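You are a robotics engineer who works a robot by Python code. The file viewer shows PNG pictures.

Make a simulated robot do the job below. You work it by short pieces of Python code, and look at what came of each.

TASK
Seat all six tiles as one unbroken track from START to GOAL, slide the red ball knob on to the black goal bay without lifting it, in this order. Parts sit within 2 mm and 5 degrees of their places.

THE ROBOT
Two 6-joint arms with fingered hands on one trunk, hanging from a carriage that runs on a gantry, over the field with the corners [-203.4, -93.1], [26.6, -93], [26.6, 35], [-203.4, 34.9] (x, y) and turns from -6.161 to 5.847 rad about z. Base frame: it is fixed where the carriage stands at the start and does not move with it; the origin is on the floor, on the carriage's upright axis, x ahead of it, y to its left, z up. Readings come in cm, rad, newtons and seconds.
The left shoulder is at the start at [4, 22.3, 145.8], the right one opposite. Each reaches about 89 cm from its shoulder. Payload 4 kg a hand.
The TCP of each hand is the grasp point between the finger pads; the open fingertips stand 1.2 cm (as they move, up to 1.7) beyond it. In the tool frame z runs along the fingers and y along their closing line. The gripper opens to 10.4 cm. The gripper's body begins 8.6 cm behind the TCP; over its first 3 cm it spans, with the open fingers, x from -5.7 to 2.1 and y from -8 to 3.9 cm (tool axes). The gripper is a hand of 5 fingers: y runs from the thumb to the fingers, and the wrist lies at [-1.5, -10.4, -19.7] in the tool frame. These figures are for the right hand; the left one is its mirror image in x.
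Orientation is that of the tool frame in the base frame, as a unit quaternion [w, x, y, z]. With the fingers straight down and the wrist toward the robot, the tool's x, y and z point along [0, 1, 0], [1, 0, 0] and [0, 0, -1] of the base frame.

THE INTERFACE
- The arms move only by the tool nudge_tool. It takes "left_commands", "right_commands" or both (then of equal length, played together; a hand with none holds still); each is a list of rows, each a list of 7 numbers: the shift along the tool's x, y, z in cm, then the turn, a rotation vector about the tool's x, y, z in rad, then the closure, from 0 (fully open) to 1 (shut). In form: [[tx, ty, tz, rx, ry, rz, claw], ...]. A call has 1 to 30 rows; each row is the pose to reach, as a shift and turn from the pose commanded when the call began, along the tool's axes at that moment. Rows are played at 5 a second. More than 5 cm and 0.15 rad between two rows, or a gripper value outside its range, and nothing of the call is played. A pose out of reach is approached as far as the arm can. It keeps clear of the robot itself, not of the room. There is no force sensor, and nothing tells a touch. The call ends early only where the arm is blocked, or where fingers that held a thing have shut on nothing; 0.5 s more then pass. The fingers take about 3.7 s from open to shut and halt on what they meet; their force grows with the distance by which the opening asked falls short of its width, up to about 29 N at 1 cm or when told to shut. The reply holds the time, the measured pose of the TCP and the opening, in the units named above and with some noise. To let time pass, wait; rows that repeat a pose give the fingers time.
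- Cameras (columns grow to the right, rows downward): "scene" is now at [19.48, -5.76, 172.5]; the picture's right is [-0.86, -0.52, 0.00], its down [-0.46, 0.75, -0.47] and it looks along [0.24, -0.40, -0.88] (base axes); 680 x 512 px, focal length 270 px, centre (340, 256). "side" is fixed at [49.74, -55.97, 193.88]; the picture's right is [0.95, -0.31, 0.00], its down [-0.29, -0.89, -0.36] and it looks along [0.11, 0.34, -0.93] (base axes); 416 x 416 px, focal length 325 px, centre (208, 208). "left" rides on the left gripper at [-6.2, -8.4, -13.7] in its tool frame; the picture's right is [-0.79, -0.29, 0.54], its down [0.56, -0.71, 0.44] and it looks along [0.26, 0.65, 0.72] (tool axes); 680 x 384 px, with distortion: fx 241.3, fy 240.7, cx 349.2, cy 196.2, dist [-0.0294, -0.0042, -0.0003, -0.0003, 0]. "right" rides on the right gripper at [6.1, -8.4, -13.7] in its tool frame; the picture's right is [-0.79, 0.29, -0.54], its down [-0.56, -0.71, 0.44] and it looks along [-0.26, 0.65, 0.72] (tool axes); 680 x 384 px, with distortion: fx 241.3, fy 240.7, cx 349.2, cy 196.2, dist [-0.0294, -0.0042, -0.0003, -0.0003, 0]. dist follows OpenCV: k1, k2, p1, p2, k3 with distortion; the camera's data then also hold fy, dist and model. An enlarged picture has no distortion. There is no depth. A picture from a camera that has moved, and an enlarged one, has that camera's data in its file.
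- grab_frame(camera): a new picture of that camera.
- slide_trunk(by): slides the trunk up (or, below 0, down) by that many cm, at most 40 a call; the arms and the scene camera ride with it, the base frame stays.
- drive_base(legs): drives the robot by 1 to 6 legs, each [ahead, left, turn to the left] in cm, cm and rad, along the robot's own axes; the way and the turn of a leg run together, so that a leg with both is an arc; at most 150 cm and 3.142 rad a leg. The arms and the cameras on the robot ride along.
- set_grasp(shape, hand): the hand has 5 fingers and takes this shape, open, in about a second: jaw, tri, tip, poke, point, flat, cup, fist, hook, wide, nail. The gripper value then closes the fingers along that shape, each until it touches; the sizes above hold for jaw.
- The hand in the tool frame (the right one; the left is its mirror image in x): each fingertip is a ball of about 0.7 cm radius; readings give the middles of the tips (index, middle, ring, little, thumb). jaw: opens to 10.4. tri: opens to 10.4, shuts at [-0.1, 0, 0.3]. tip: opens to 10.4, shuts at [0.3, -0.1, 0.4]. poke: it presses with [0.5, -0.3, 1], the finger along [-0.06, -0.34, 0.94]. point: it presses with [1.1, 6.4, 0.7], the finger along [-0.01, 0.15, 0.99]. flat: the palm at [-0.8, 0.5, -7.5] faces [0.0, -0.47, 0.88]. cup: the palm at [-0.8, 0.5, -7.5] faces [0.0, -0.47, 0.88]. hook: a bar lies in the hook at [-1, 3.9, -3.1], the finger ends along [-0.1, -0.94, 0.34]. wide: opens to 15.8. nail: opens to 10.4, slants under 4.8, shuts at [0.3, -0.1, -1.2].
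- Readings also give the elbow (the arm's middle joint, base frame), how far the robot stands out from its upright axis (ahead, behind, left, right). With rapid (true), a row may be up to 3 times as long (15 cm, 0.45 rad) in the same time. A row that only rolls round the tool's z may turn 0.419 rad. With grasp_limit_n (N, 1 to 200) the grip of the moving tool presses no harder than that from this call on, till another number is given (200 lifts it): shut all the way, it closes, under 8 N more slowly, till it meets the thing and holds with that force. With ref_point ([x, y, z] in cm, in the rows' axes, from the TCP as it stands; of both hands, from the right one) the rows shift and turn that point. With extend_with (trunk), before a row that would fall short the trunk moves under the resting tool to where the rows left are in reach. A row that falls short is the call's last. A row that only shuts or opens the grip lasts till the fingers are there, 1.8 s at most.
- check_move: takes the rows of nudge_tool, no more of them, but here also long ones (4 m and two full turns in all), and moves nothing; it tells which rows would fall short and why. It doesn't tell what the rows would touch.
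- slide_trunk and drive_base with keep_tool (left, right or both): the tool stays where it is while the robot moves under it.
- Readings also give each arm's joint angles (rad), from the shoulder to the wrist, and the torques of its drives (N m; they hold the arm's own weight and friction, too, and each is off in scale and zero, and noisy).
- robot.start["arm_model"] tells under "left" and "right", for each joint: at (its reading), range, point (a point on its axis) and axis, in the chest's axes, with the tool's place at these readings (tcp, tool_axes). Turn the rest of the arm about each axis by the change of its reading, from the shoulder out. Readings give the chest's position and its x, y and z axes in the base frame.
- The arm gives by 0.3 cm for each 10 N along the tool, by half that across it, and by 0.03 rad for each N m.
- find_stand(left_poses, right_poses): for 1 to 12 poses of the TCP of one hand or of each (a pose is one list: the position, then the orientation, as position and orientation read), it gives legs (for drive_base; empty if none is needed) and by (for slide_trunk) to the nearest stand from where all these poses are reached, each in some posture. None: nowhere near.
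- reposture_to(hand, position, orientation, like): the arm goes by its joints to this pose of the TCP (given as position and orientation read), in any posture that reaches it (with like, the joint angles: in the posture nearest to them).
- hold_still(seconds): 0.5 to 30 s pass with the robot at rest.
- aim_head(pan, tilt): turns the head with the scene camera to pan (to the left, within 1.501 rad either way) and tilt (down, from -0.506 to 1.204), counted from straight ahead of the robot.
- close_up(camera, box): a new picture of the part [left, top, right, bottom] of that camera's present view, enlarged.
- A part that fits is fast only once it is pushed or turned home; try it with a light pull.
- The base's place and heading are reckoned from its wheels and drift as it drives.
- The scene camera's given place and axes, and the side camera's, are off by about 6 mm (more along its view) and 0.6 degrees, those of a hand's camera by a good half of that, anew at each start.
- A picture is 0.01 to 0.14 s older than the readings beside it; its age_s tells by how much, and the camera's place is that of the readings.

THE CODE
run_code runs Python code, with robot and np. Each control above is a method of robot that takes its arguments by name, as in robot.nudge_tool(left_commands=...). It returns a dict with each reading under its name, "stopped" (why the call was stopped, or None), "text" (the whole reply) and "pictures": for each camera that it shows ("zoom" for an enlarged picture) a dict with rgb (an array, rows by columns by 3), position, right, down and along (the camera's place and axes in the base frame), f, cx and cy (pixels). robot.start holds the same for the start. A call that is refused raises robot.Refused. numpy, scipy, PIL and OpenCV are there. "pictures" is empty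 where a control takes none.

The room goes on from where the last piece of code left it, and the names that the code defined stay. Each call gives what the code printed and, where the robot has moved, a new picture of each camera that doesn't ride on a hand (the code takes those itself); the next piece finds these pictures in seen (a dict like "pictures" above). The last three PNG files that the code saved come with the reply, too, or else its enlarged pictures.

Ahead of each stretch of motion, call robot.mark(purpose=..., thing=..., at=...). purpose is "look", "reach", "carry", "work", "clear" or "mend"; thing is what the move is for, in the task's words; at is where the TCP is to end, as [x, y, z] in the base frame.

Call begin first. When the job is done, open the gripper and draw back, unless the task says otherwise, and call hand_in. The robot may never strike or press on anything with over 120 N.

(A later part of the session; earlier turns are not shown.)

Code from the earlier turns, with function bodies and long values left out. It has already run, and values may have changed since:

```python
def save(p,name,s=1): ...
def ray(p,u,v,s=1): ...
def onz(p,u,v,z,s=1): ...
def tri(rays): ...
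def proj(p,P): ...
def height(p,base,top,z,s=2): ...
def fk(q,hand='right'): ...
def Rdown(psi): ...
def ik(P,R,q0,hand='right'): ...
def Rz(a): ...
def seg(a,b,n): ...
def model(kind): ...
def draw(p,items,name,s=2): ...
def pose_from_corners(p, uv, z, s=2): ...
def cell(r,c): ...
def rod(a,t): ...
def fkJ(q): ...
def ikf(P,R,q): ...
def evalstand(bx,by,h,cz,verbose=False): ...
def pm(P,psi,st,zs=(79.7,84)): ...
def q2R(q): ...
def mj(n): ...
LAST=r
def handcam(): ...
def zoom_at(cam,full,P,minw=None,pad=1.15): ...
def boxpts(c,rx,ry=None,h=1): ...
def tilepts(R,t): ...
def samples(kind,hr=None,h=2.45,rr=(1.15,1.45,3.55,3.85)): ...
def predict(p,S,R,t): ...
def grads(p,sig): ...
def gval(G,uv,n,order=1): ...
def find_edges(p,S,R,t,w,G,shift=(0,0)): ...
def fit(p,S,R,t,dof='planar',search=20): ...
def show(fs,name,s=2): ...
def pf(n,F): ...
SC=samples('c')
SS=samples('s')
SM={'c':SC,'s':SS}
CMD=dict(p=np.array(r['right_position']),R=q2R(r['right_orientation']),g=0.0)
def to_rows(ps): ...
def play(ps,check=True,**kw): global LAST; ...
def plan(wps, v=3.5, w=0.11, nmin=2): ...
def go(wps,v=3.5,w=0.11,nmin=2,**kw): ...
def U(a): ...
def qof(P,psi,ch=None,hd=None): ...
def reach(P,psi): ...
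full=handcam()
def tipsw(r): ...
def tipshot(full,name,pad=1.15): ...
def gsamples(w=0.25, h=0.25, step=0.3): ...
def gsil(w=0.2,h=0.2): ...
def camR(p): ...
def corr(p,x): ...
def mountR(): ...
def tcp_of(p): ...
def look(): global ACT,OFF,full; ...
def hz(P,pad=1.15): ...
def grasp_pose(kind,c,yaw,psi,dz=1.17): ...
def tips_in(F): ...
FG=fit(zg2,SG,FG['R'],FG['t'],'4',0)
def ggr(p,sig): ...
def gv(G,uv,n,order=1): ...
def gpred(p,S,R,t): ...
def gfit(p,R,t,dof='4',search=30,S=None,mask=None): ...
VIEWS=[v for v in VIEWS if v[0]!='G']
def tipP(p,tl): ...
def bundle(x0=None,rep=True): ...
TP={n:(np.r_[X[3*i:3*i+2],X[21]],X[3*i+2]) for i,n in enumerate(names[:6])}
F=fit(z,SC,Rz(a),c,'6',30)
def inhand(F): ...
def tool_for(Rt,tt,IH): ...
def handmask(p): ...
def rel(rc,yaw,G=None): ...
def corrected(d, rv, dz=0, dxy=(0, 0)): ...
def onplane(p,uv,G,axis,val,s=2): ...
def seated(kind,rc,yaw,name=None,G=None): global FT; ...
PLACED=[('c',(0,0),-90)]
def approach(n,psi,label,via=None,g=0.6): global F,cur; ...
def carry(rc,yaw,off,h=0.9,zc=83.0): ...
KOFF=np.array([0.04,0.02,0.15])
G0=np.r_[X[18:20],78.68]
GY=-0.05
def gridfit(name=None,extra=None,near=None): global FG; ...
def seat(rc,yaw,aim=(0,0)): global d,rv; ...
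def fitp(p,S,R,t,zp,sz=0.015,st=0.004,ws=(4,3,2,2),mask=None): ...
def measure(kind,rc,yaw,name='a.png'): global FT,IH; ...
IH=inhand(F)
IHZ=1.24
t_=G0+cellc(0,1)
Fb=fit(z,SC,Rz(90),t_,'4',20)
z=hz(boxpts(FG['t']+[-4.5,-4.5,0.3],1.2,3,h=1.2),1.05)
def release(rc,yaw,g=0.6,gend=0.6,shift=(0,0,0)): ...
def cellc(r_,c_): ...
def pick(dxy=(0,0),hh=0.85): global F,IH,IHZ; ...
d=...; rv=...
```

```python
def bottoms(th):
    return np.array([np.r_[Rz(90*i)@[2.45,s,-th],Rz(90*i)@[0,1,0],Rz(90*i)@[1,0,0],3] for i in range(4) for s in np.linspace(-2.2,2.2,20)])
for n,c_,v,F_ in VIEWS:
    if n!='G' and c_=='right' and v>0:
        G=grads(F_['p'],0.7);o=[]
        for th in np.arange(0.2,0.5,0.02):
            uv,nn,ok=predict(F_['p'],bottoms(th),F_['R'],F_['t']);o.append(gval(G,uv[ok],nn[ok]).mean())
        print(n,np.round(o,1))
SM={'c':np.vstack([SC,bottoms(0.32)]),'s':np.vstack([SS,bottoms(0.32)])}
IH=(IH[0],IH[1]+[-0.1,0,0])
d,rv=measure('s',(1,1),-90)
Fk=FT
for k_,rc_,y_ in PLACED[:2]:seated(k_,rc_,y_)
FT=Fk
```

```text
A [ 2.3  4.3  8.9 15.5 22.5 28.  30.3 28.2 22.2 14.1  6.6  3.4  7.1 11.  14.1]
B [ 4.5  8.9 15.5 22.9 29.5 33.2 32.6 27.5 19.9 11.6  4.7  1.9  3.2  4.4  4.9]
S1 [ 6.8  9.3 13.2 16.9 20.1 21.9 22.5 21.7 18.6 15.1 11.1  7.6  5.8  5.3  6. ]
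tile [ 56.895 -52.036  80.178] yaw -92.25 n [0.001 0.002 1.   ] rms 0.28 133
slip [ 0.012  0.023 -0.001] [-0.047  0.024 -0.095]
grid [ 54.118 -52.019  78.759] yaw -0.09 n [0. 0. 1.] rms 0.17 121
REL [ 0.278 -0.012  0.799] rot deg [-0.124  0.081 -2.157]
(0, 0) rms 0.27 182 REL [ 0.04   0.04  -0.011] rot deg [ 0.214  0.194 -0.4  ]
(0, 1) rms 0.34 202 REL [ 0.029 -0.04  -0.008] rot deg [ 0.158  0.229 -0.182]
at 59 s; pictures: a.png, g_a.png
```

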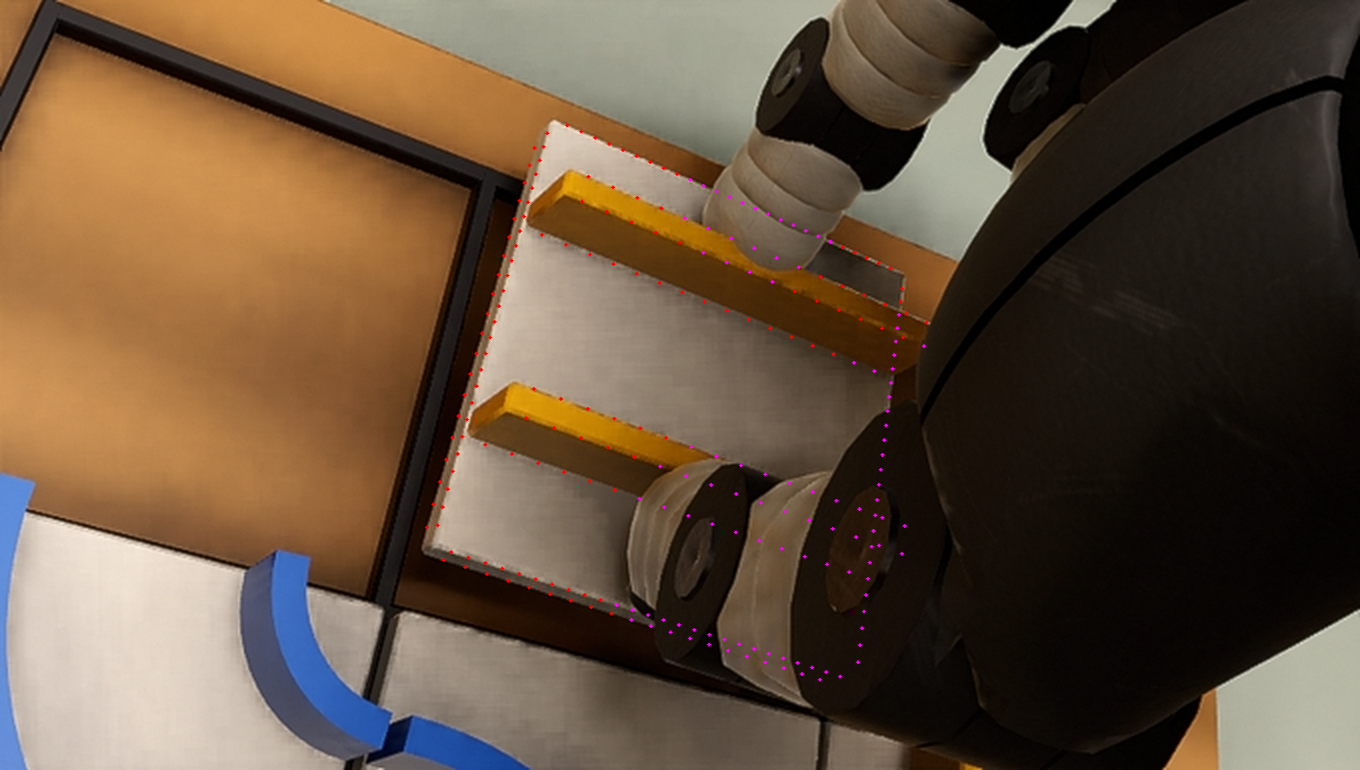

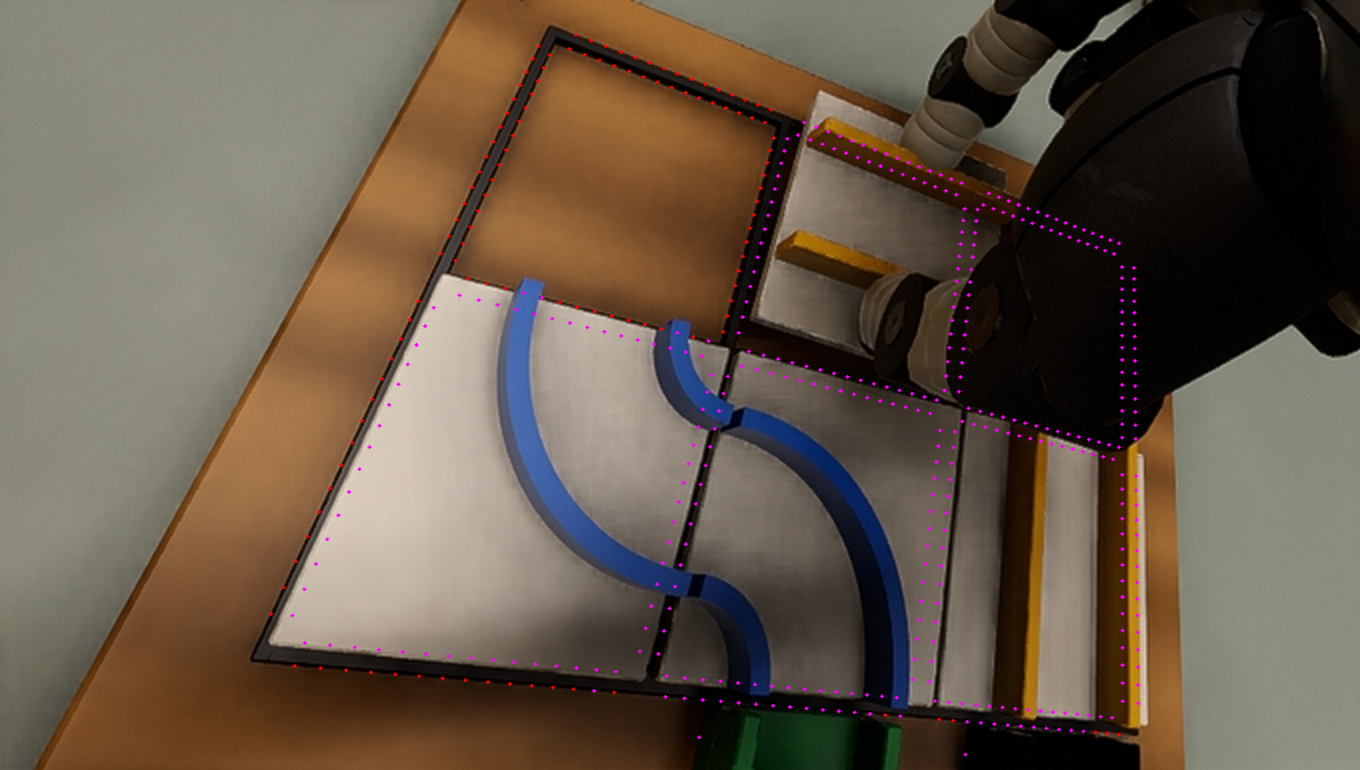

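```python
def seat(rc,yaw,aim=(0,0),keep=(0.05,0)):
    global d,rv
    k=cur[1];aim=np.array(aim)
    p,R=corrected(d,rv*[.7,.7,1],0.40,aim+keep);p0=CMD['p']
    play([(p0*0.4+p*0.6+[0,0,0.06],R,1),(p,R,1)])
    look();d,rv=measure(k,rc,yaw)
    if np.abs(d[:2]-aim).max()>0.17 or np.abs(rv).max()>0.03:print('not lined up');return
    p,R=corrected(d,rv*[0,0,1],-0.1,aim)
    play([(p+[0,0,0.38],R,1),(p+[0,0,0.15],R,1),(p,R,1)])
    look();d,rv=measure(k,rc,yaw)
seat((1,1),-90,(0.02,0))
```

```text
t 59.5 rows 2 stopped None pos [56.69, -52.4, 80.97] err [0.083 0.045 0.08 ] [ 0.001  0.002 -0.002] w 2.4 tips [0.78, 1.72, 0.38] [-0.01, -2.02, 0.35] chest 145.77
act [ 56.624 -52.206  80.978] off [0.017 0.24  0.088] [0.014 0.136 0.004]
tile [ 56.611 -51.897  79.746] yaw -90.05 n [-0.003  0.001  1.   ] rms 0.32 132
slip [-0.001  0.005 -0.002] [-0.185 -0.174 -0.103]
grid [ 54.006 -51.939  78.732] yaw -0.07 n [0. 0. 1.] rms 0.13 106
REL [0.105 0.045 0.394] rot deg [-0.059 -0.155  0.015]
t 60.4 rows 3 stopped None pos [56.58, -52.52, 80.47] err [ 0.059 -0.029  0.074] [ 0.001  0.002 -0.001] w 2.4 tips [0.78, 1.72, 0.38] [-0.01, -2.02, 0.35] chest 145.77
act [ 56.634 -52.45   80.651] off [0.113 0.041 0.255] [-0.044  0.01   0.018]
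tile [ 56.632 -52.129  79.411] yaw -90.07 n [-0.006  0.004  1.   ] rms 0.34 134
slip [0.014 0.005 0.008] [-0.076 -0.109  0.014]
grid [ 54.161 -52.063  78.819] yaw -0.13 n [0. 0. 1.] rms 0.16 106
REL [-0.029 -0.061 -0.028] rot deg [-0.239 -0.335  0.063]
at 60 s; pictures: scene, side, a.png, g_a.png
```

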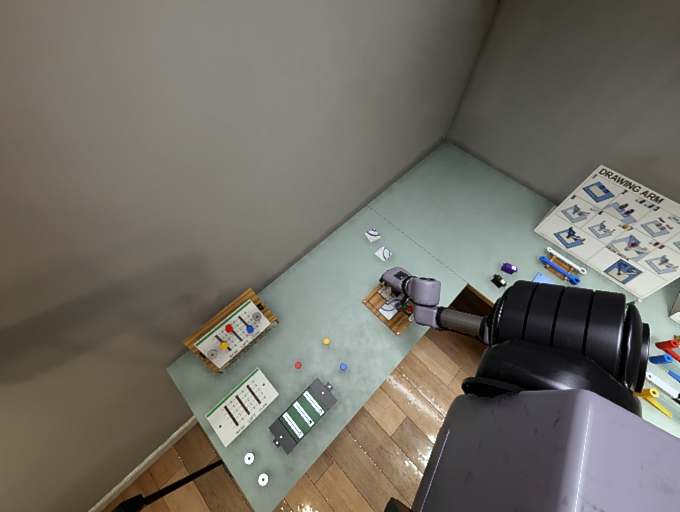

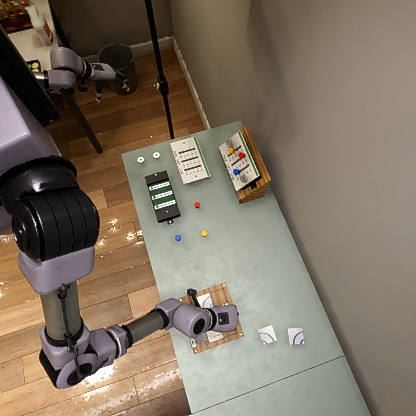

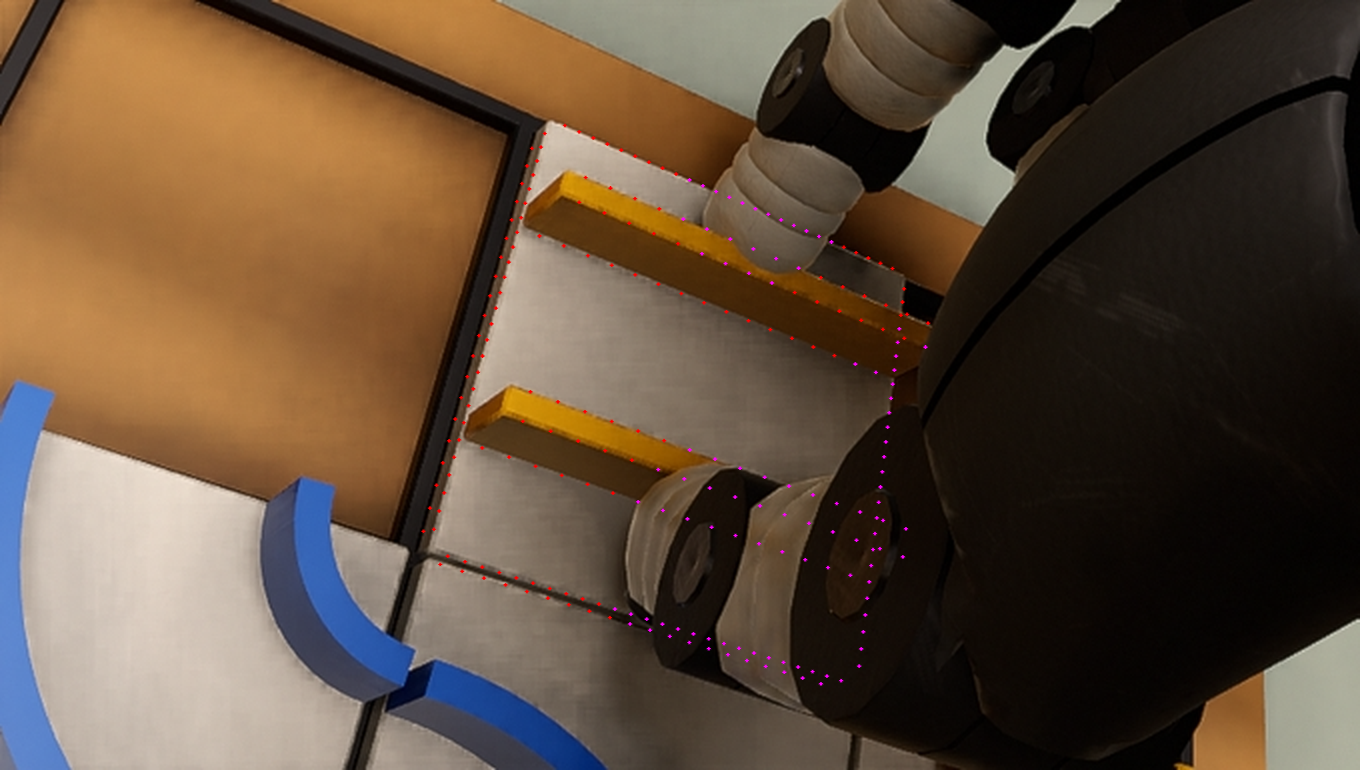

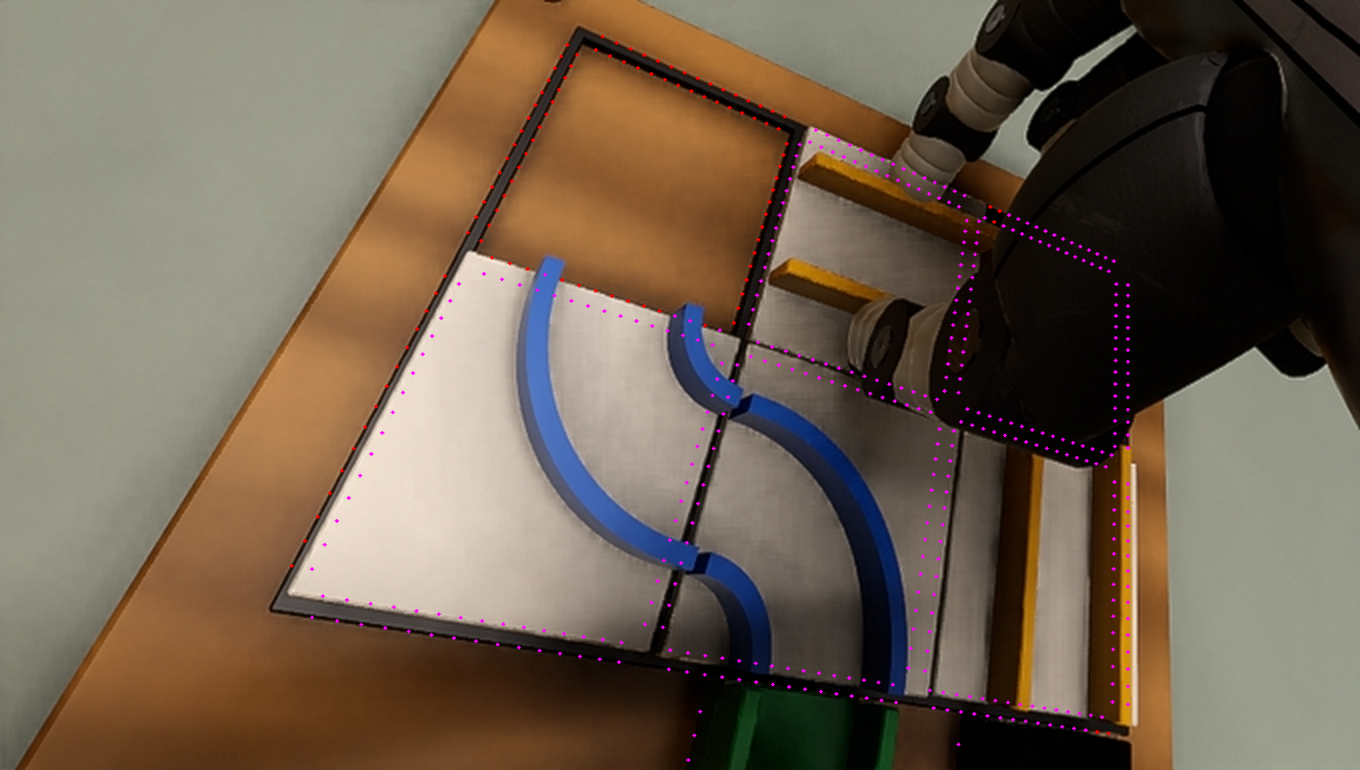

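```python
d,rv=release((1,1),-90)
if abs(d).max()<0.15 and abs(rv).max()<0.02:
    PM=np.array([0.33,-0.3,0])
    approach('C',TP['C'][1]+45-180-11,'curve tile 3')
```

```text
t 62.9 rows 5 stopped None pos [56.55, -52.47, 83.74] err [0.029 0.021 0.144] [-0.002  0.002 -0.001] w 4.29 tips [0.83, 2.66, 0.32] [0.01, -2.85, 0.25] chest 145.76
act [ 56.492 -52.315  83.793] off [-0.03   0.175  0.197] [-0.107  0.059  0.015]
grid [ 54.123 -51.964  78.781] yaw -0.12 n [0. 0. 1.] rms 0.13 124
(0, 0) rms 0.29 183 REL [ 0.042  0.033 -0.02 ] rot deg [ 0.084  0.165 -0.312]
(0, 1) rms 0.31 198 REL [-0.048 -0.044 -0.004] rot deg [ 0.264 -0.054  0.002]
(1, 1) rms 0.29 198 REL [-0.042 -0.046  0.005] rot deg [-0.14  -0.001 -0.015]
t 65.2 rows 9 stopped None pos [67.63, -64.19, 81.37] err [-0.012  0.065 -0.006] [ 0.002 -0.001 -0.001] w 4.29 tips [0.83, 2.66, 0.32] [0.01, -2.85, 0.25] chest 145.77
act [ 67.513 -64.2    81.46 ] off [-0.13   0.055  0.083] [ 0.139 -0.173  0.05 ]
C [ 68.019 -63.304  78.738] yaw 178.38 n [0. 0. 1.] rms 0.31 203
tips in tile [[-1.262 -1.266  2.413]
 [ 2.848  2.495  2.461]] r [5.323 0.348]
[-0.15, 0.812, 0.0, 0.97, 1.726, -0.702, -1.306]
at 65 s; pictures: scene, side, b.png, c.png, a.png
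```

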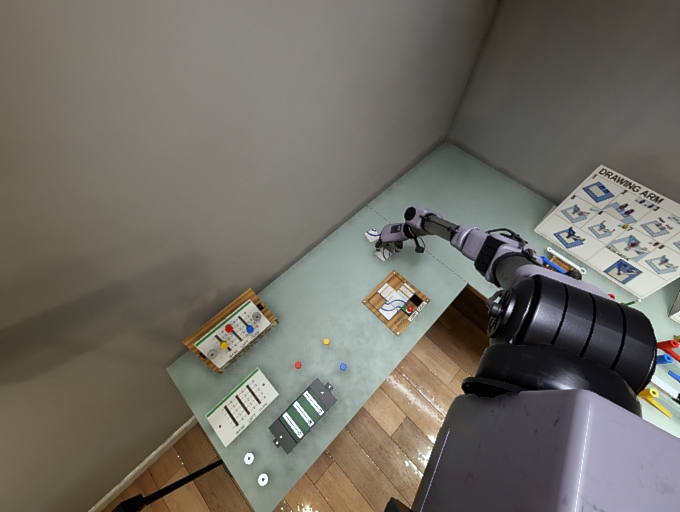

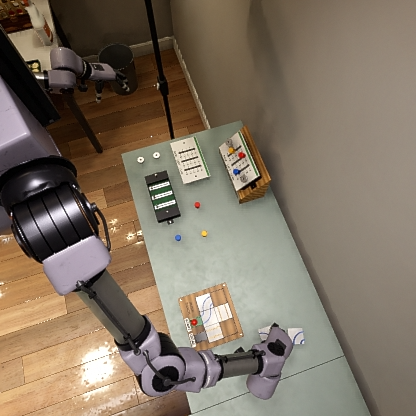

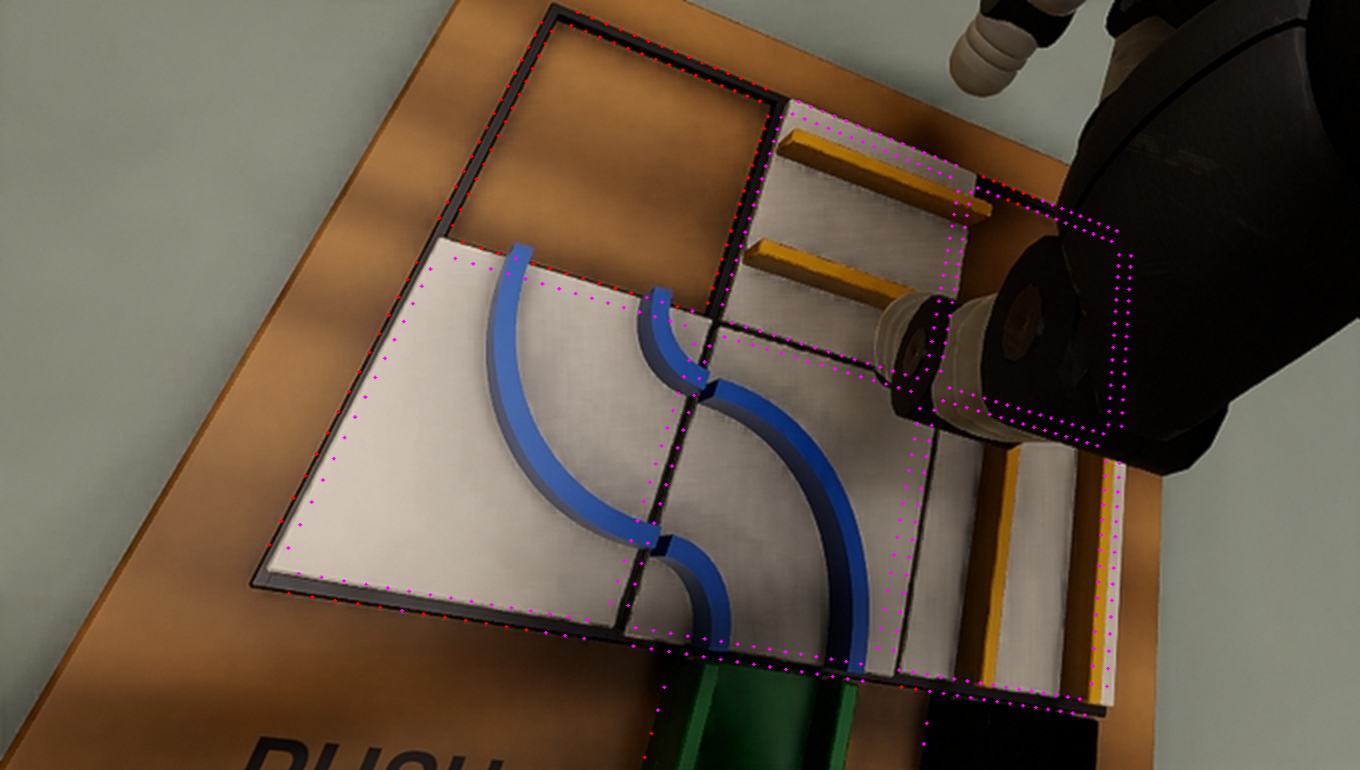

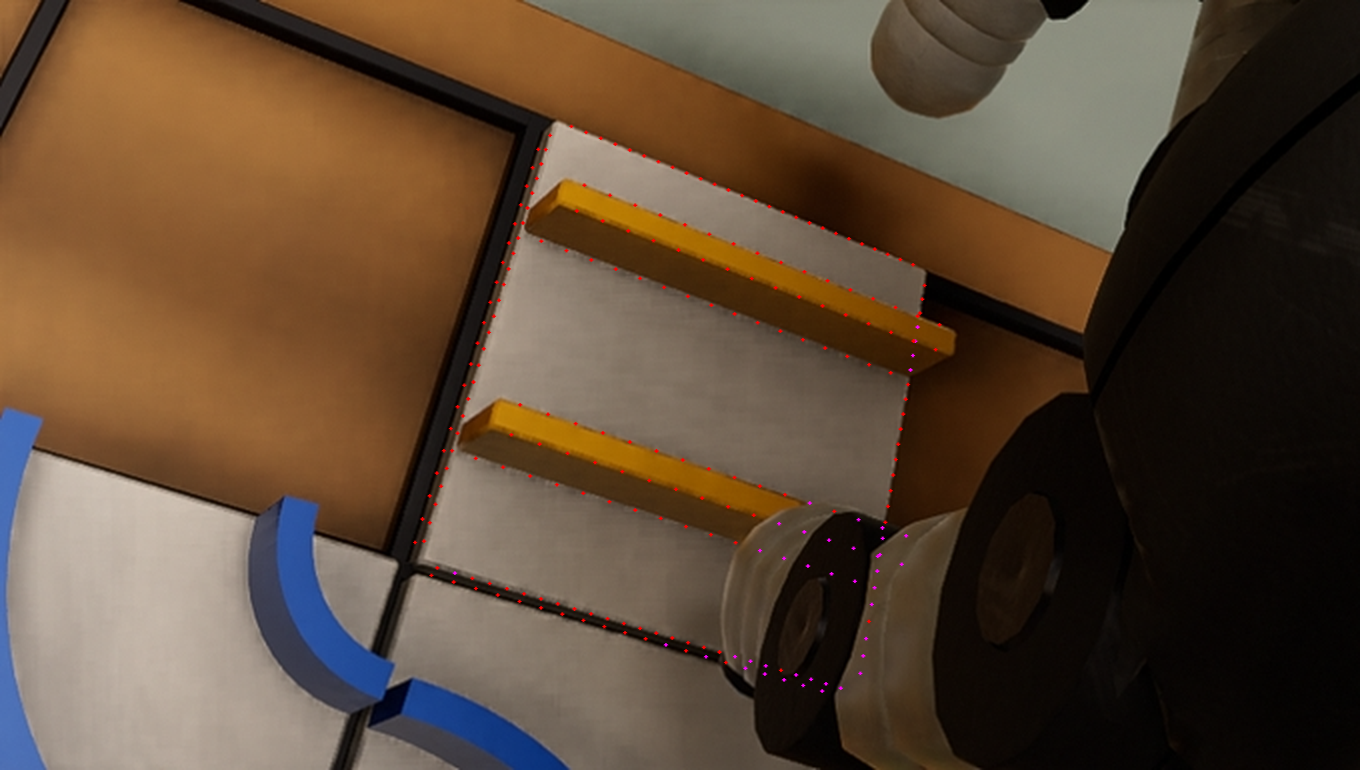

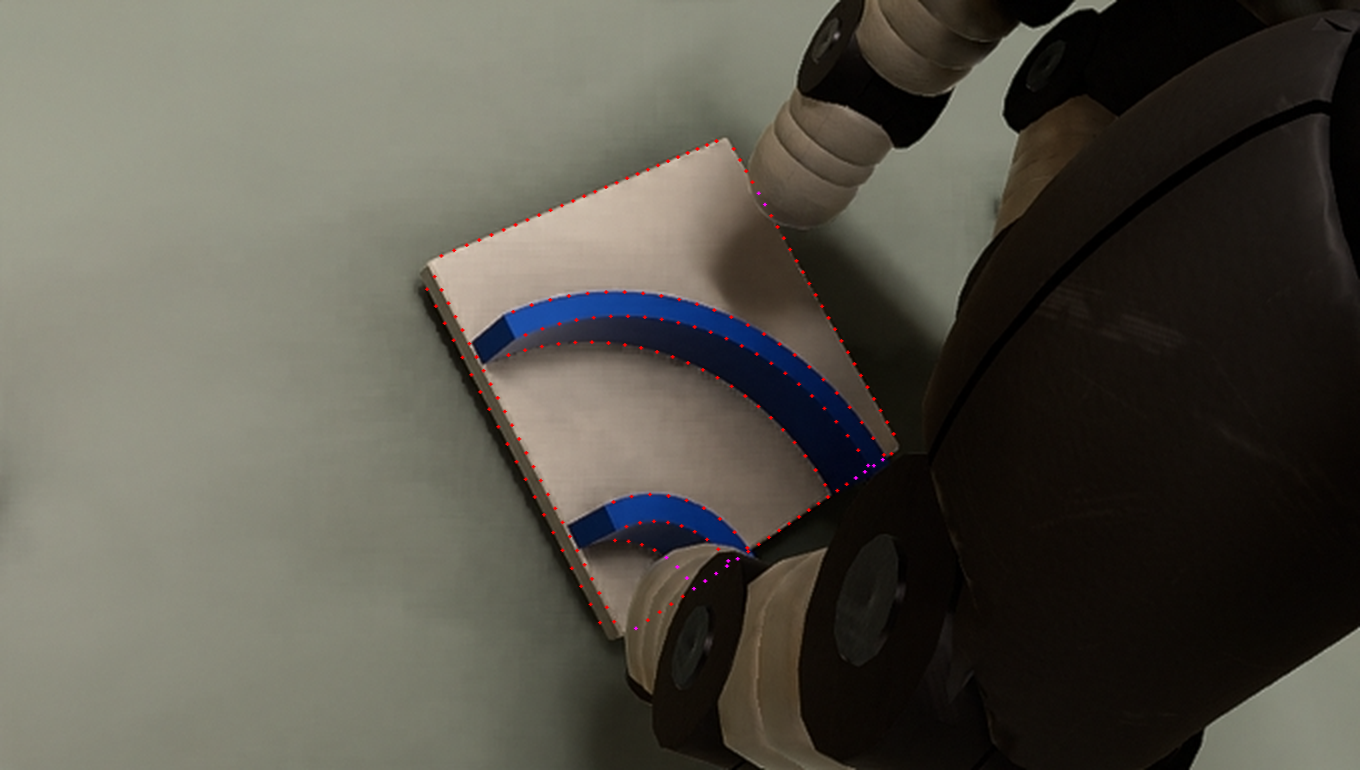

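```python
okp=pick((0.08,-0.05));print(okp)
p,R=tool_for(Rz(GY+90),G0+cellc(1,2),IH);p0=CMD['p']
for s in np.linspace(0,1,11):
    P=p0*(1-s)+p*s;P[2]=82.7;q,e,mg,sv=qof(P,32-88*s);print(round(s,1),q,round(sv,2))
```

```text
t 67.8 rows 5 stopped None pos [67.74, -64.16, 79.99] err [0.018 0.145 0.086] [ 0.    -0.    -0.004] w 2.58 tips [0.65, 1.73, 0.34] [-0.13, -1.98, 0.13] chest 145.77
act [ 67.642 -64.199  80.116] off [-0.08   0.106  0.212] [ 0.021 -0.092 -0.064]
C [ 68.075 -63.192  78.88 ] yaw -178.24 n [-0.002  0.006  1.   ] rms 0.35 125
tips in tile [[-0.699 -0.439  0.901]
 [ 2.102  2.117  1.094]] r [4.344 0.552]
IHZ 1.2367295188856673
True
0.0 [-0.198  0.842  0.     1.049  1.715 -0.678 -1.231] 0.18
0.1 [-0.338  0.84   0.     1.223  1.563 -0.496 -0.906] 0.15
0.2 [-0.438  0.801  0.     1.346  1.225 -0.365 -0.463] 0.13
0.3 [-0.503  0.735  0.     1.405  0.772 -0.303  0.048] 0.14
0.4 [-0.543  0.672  0.     1.422  0.34  -0.299  0.535] 0.16
0.5 [-0.573  0.624  0.     1.435  0.011 -0.347  0.934] 0.18
0.6 [-0.594  0.582  0.     1.466 -0.182 -0.443  1.205] 0.21
0.7 [-0.606  0.537  0.     1.506 -0.284 -0.563  1.38 ] 0.26
0.8 [-0.608  0.488  0.     1.543 -0.343 -0.689  1.506] 0.3
0.9 [-0.603  0.436  0.     1.574 -0.381 -0.815  1.609] 0.34
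1.0 [-0.592  0.386  0.     1.599 -0.406 -0.937  1.701] 0.38
at 68 s; pictures: scene, side, p.png
```

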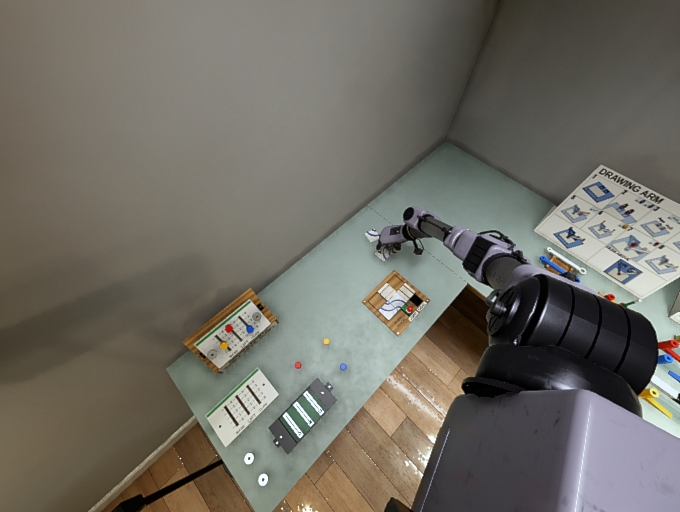

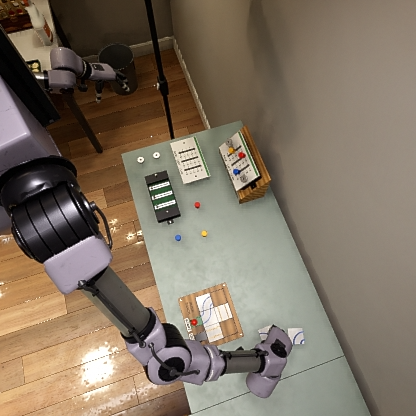

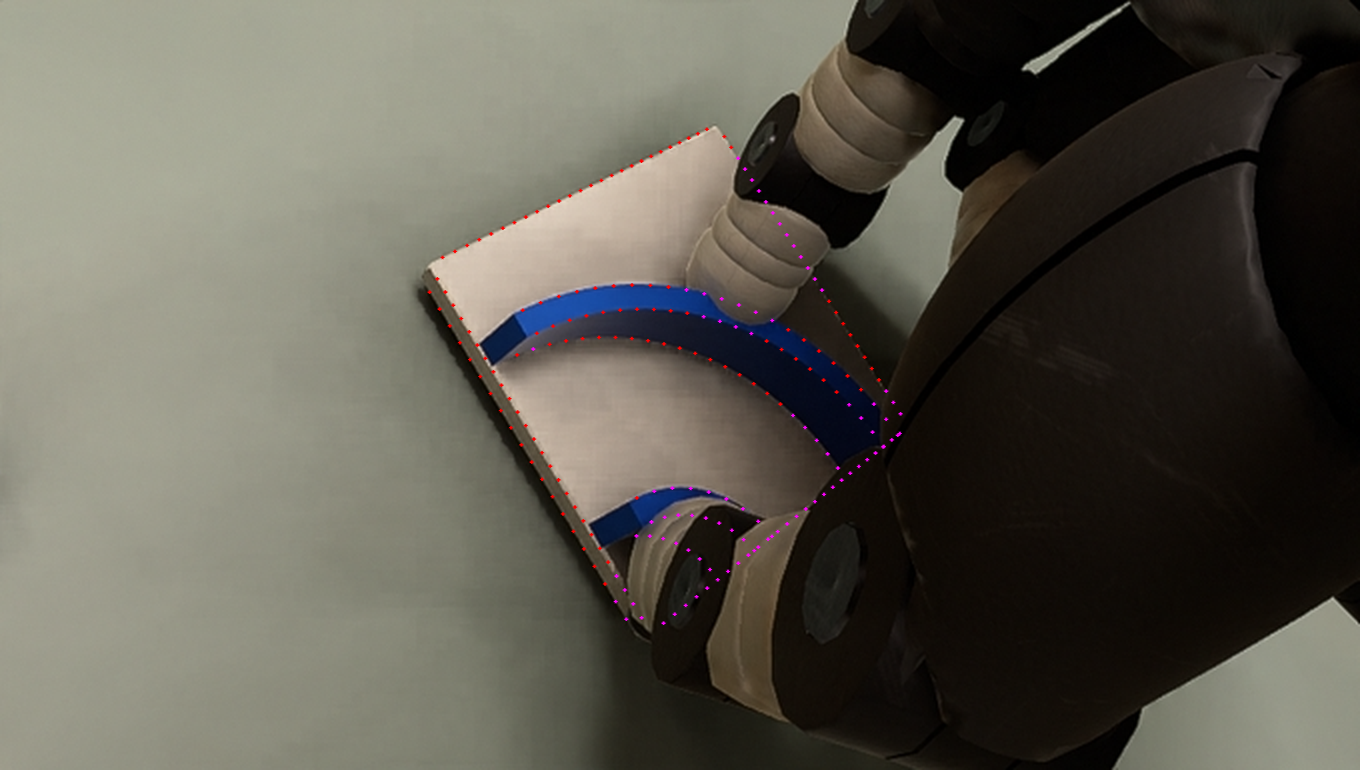

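```python
d,rv=carry((1,2),90,(0.3,-0.35))
def neighbours(lst):
    global FT
    Fk=FT
    for k_,rc_,y_ in PLACED:
        if rc_ in lst:seated(k_,rc_,y_)
    FT=Fk
neighbours([(1,1),(0,1),(0,0)])
```

```text
t 71.4 rows 16 stopped None pos [55.87, -57.01, 81.42] err [ 0.054 -0.007  0.139] [ 0.001 -0.003  0.005] w 2.42 tips [0.74, 1.62, 0.33] [-0.02, -1.99, 0.32] chest 145.77
act [ 56.012 -56.833  81.482] off [0.196 0.169 0.201] [-0.064 -0.146  0.365]
tile [ 57.007 -57.244  80.241] yaw 88.80 n [ 0.001 -0.001  1.   ] rms 0.28 111
slip [ 0.014 -0.046  0.013] [ 0.201 -0.145  1.518]
grid [ 54.181 -51.989  78.815] yaw -0.20 n [0. 0. 1.] rms 0.16 51
REL [ 0.344 -0.245  0.806] rot deg [ 0.047  0.08  -1.   ]
(0, 0) rms 0.25 58 REL [ 0.03   0.049 -0.027] rot deg [ 0.654  0.692 -0.416]
(0, 1) rms 0.50 150 REL [-0.055 -0.107 -0.109] rot deg [-3.301 -0.485  0.299]
(1, 1) rms 0.26 181 REL [-0.027 -0.039 -0.077] rot deg [-0.092  0.253  0.073]
at 71 s; pictures: scene, side, a.png, g_a.png
```

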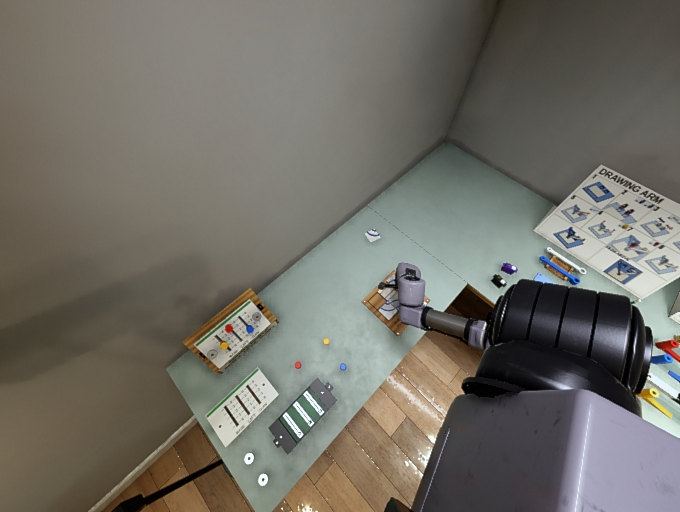

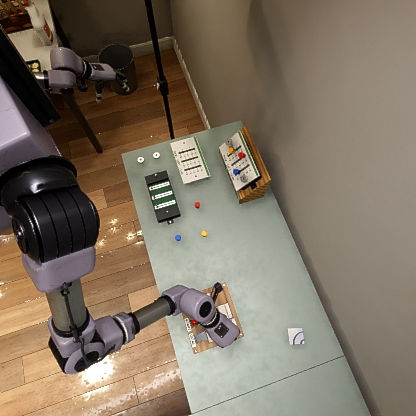

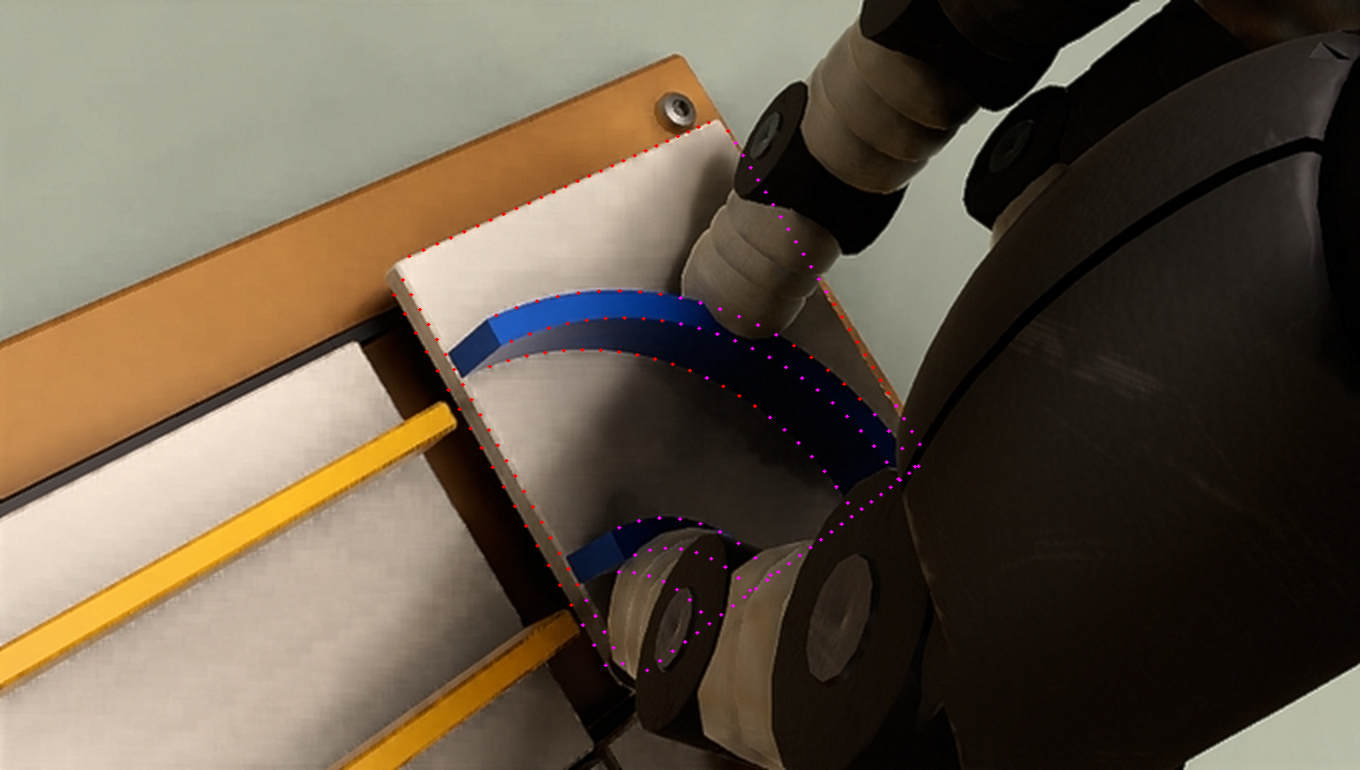

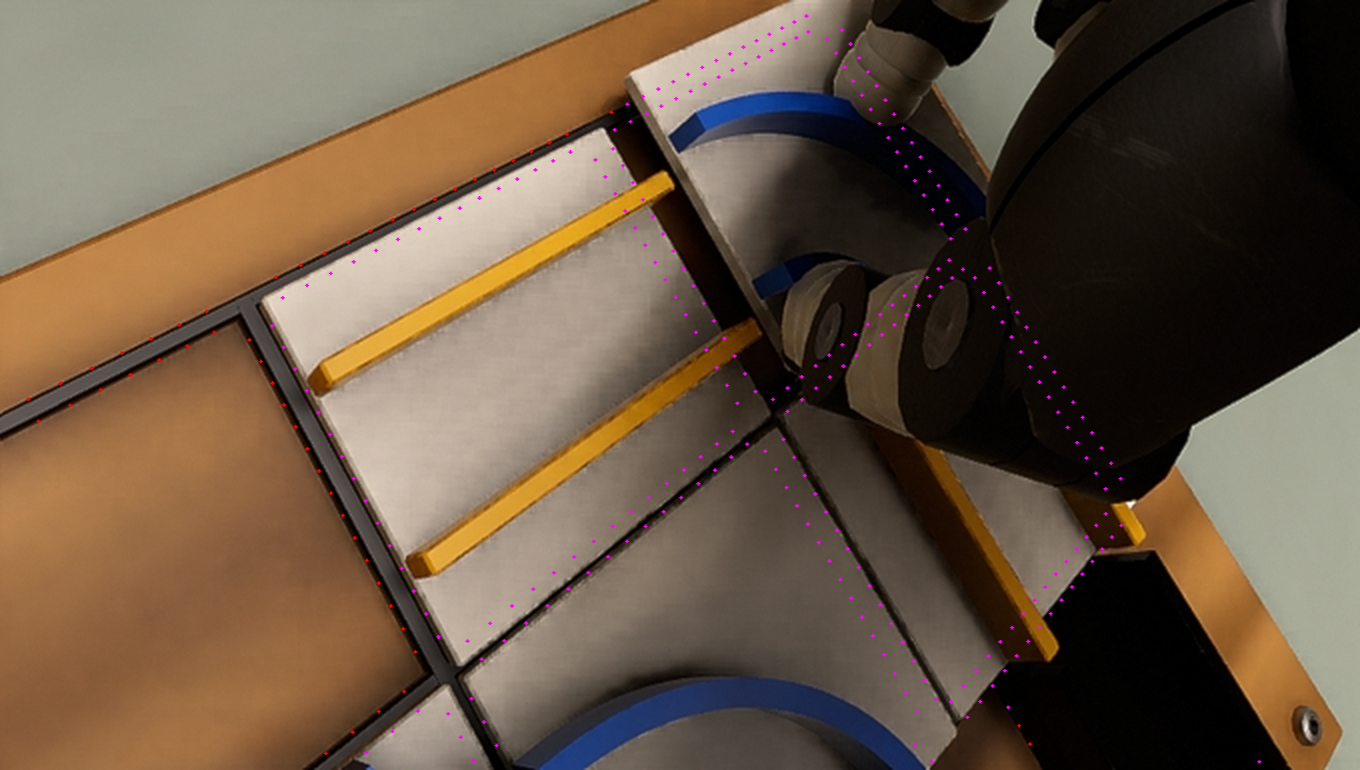

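```python
_gridfit=gridfit
def gridfit(name=None,extra=None,near=None): return _gridfit(name,extra,None)
d,rv=measure('c',(1,2),90);neighbours([(1,1)])
if abs(d-[0.33,-0.25,0.85]).max()<0.1:
    seat((1,2),90,(0.02,-0.02),(0.05,-0.05));neighbours([(1,1)])
```

```text
tile [ 57.009 -57.242  80.241] yaw 88.81 n [ 0.004 -0.003  1.   ] rms 0.29 110
slip [ 0.003 -0.001  0.   ] [ 0.169 -0.041 -0.015]
grid [ 54.185 -51.984  78.806] yaw -0.20 n [0. 0. 1.] rms 0.28 90
REL [ 0.343 -0.248  0.814] rot deg [ 0.169  0.204 -0.985]
(1, 1) rms 0.27 181 REL [-0.03  -0.044 -0.068] rot deg [-0.087  0.261  0.068]
t 72.2 rows 2 stopped None pos [55.6, -56.63, 80.98] err [0.067 0.21  0.116] [ 0.002  0.001 -0.004] w 2.42 tips [0.74, 1.62, 0.33] [-0.02, -1.99, 0.32] chest 145.77
act [ 55.603 -56.617  81.122] off [0.07  0.223 0.259] [ 0.113  0.044 -0.051]
tile [ 56.601 -57.012  79.881] yaw 89.35 n [ 0.006 -0.006  1.   ] rms 0.27 107
slip [-0.001 -0.003 -0.002] [ 0.129 -0.015  0.032]
grid [ 54.095 -51.978  78.846] yaw -0.18 n [0. 0. 1.] rms 0.33 88
REL [ 0.022 -0.026  0.415] rot deg [ 0.328  0.333 -0.471]
t 73.0 rows 3 stopped None pos [55.65, -56.68, 80.46] err [0.122 0.161 0.112] [ 0.004  0.002 -0.002] w 2.42 tips [0.74, 1.62, 0.33] [-0.02, -1.99, 0.32] chest 145.77
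act [ 55.642 -56.613  80.524] off [0.114 0.228 0.175] [ 0.107  0.091 -0.08 ]
tile [ 56.645 -57.023  79.288] yaw 89.95 n [ 0.006 -0.005  1.   ] rms 0.24 93
slip [-0.008  0.02  -0.006] [-0.054  0.006 -0.159]
grid [ 54.106 -51.962  78.754] yaw -0.28 n [0. 0. 1.] rms 0.31 87
REL [ 0.064 -0.048 -0.087] rot deg [0.275 0.347 0.23 ]
(1, 1) rms 0.51 181 REL [-0.02  -0.064 -0.051] rot deg [-2.924  0.645  0.044]
at 73 s; pictures: scene, side, a.png, g_a.png
```

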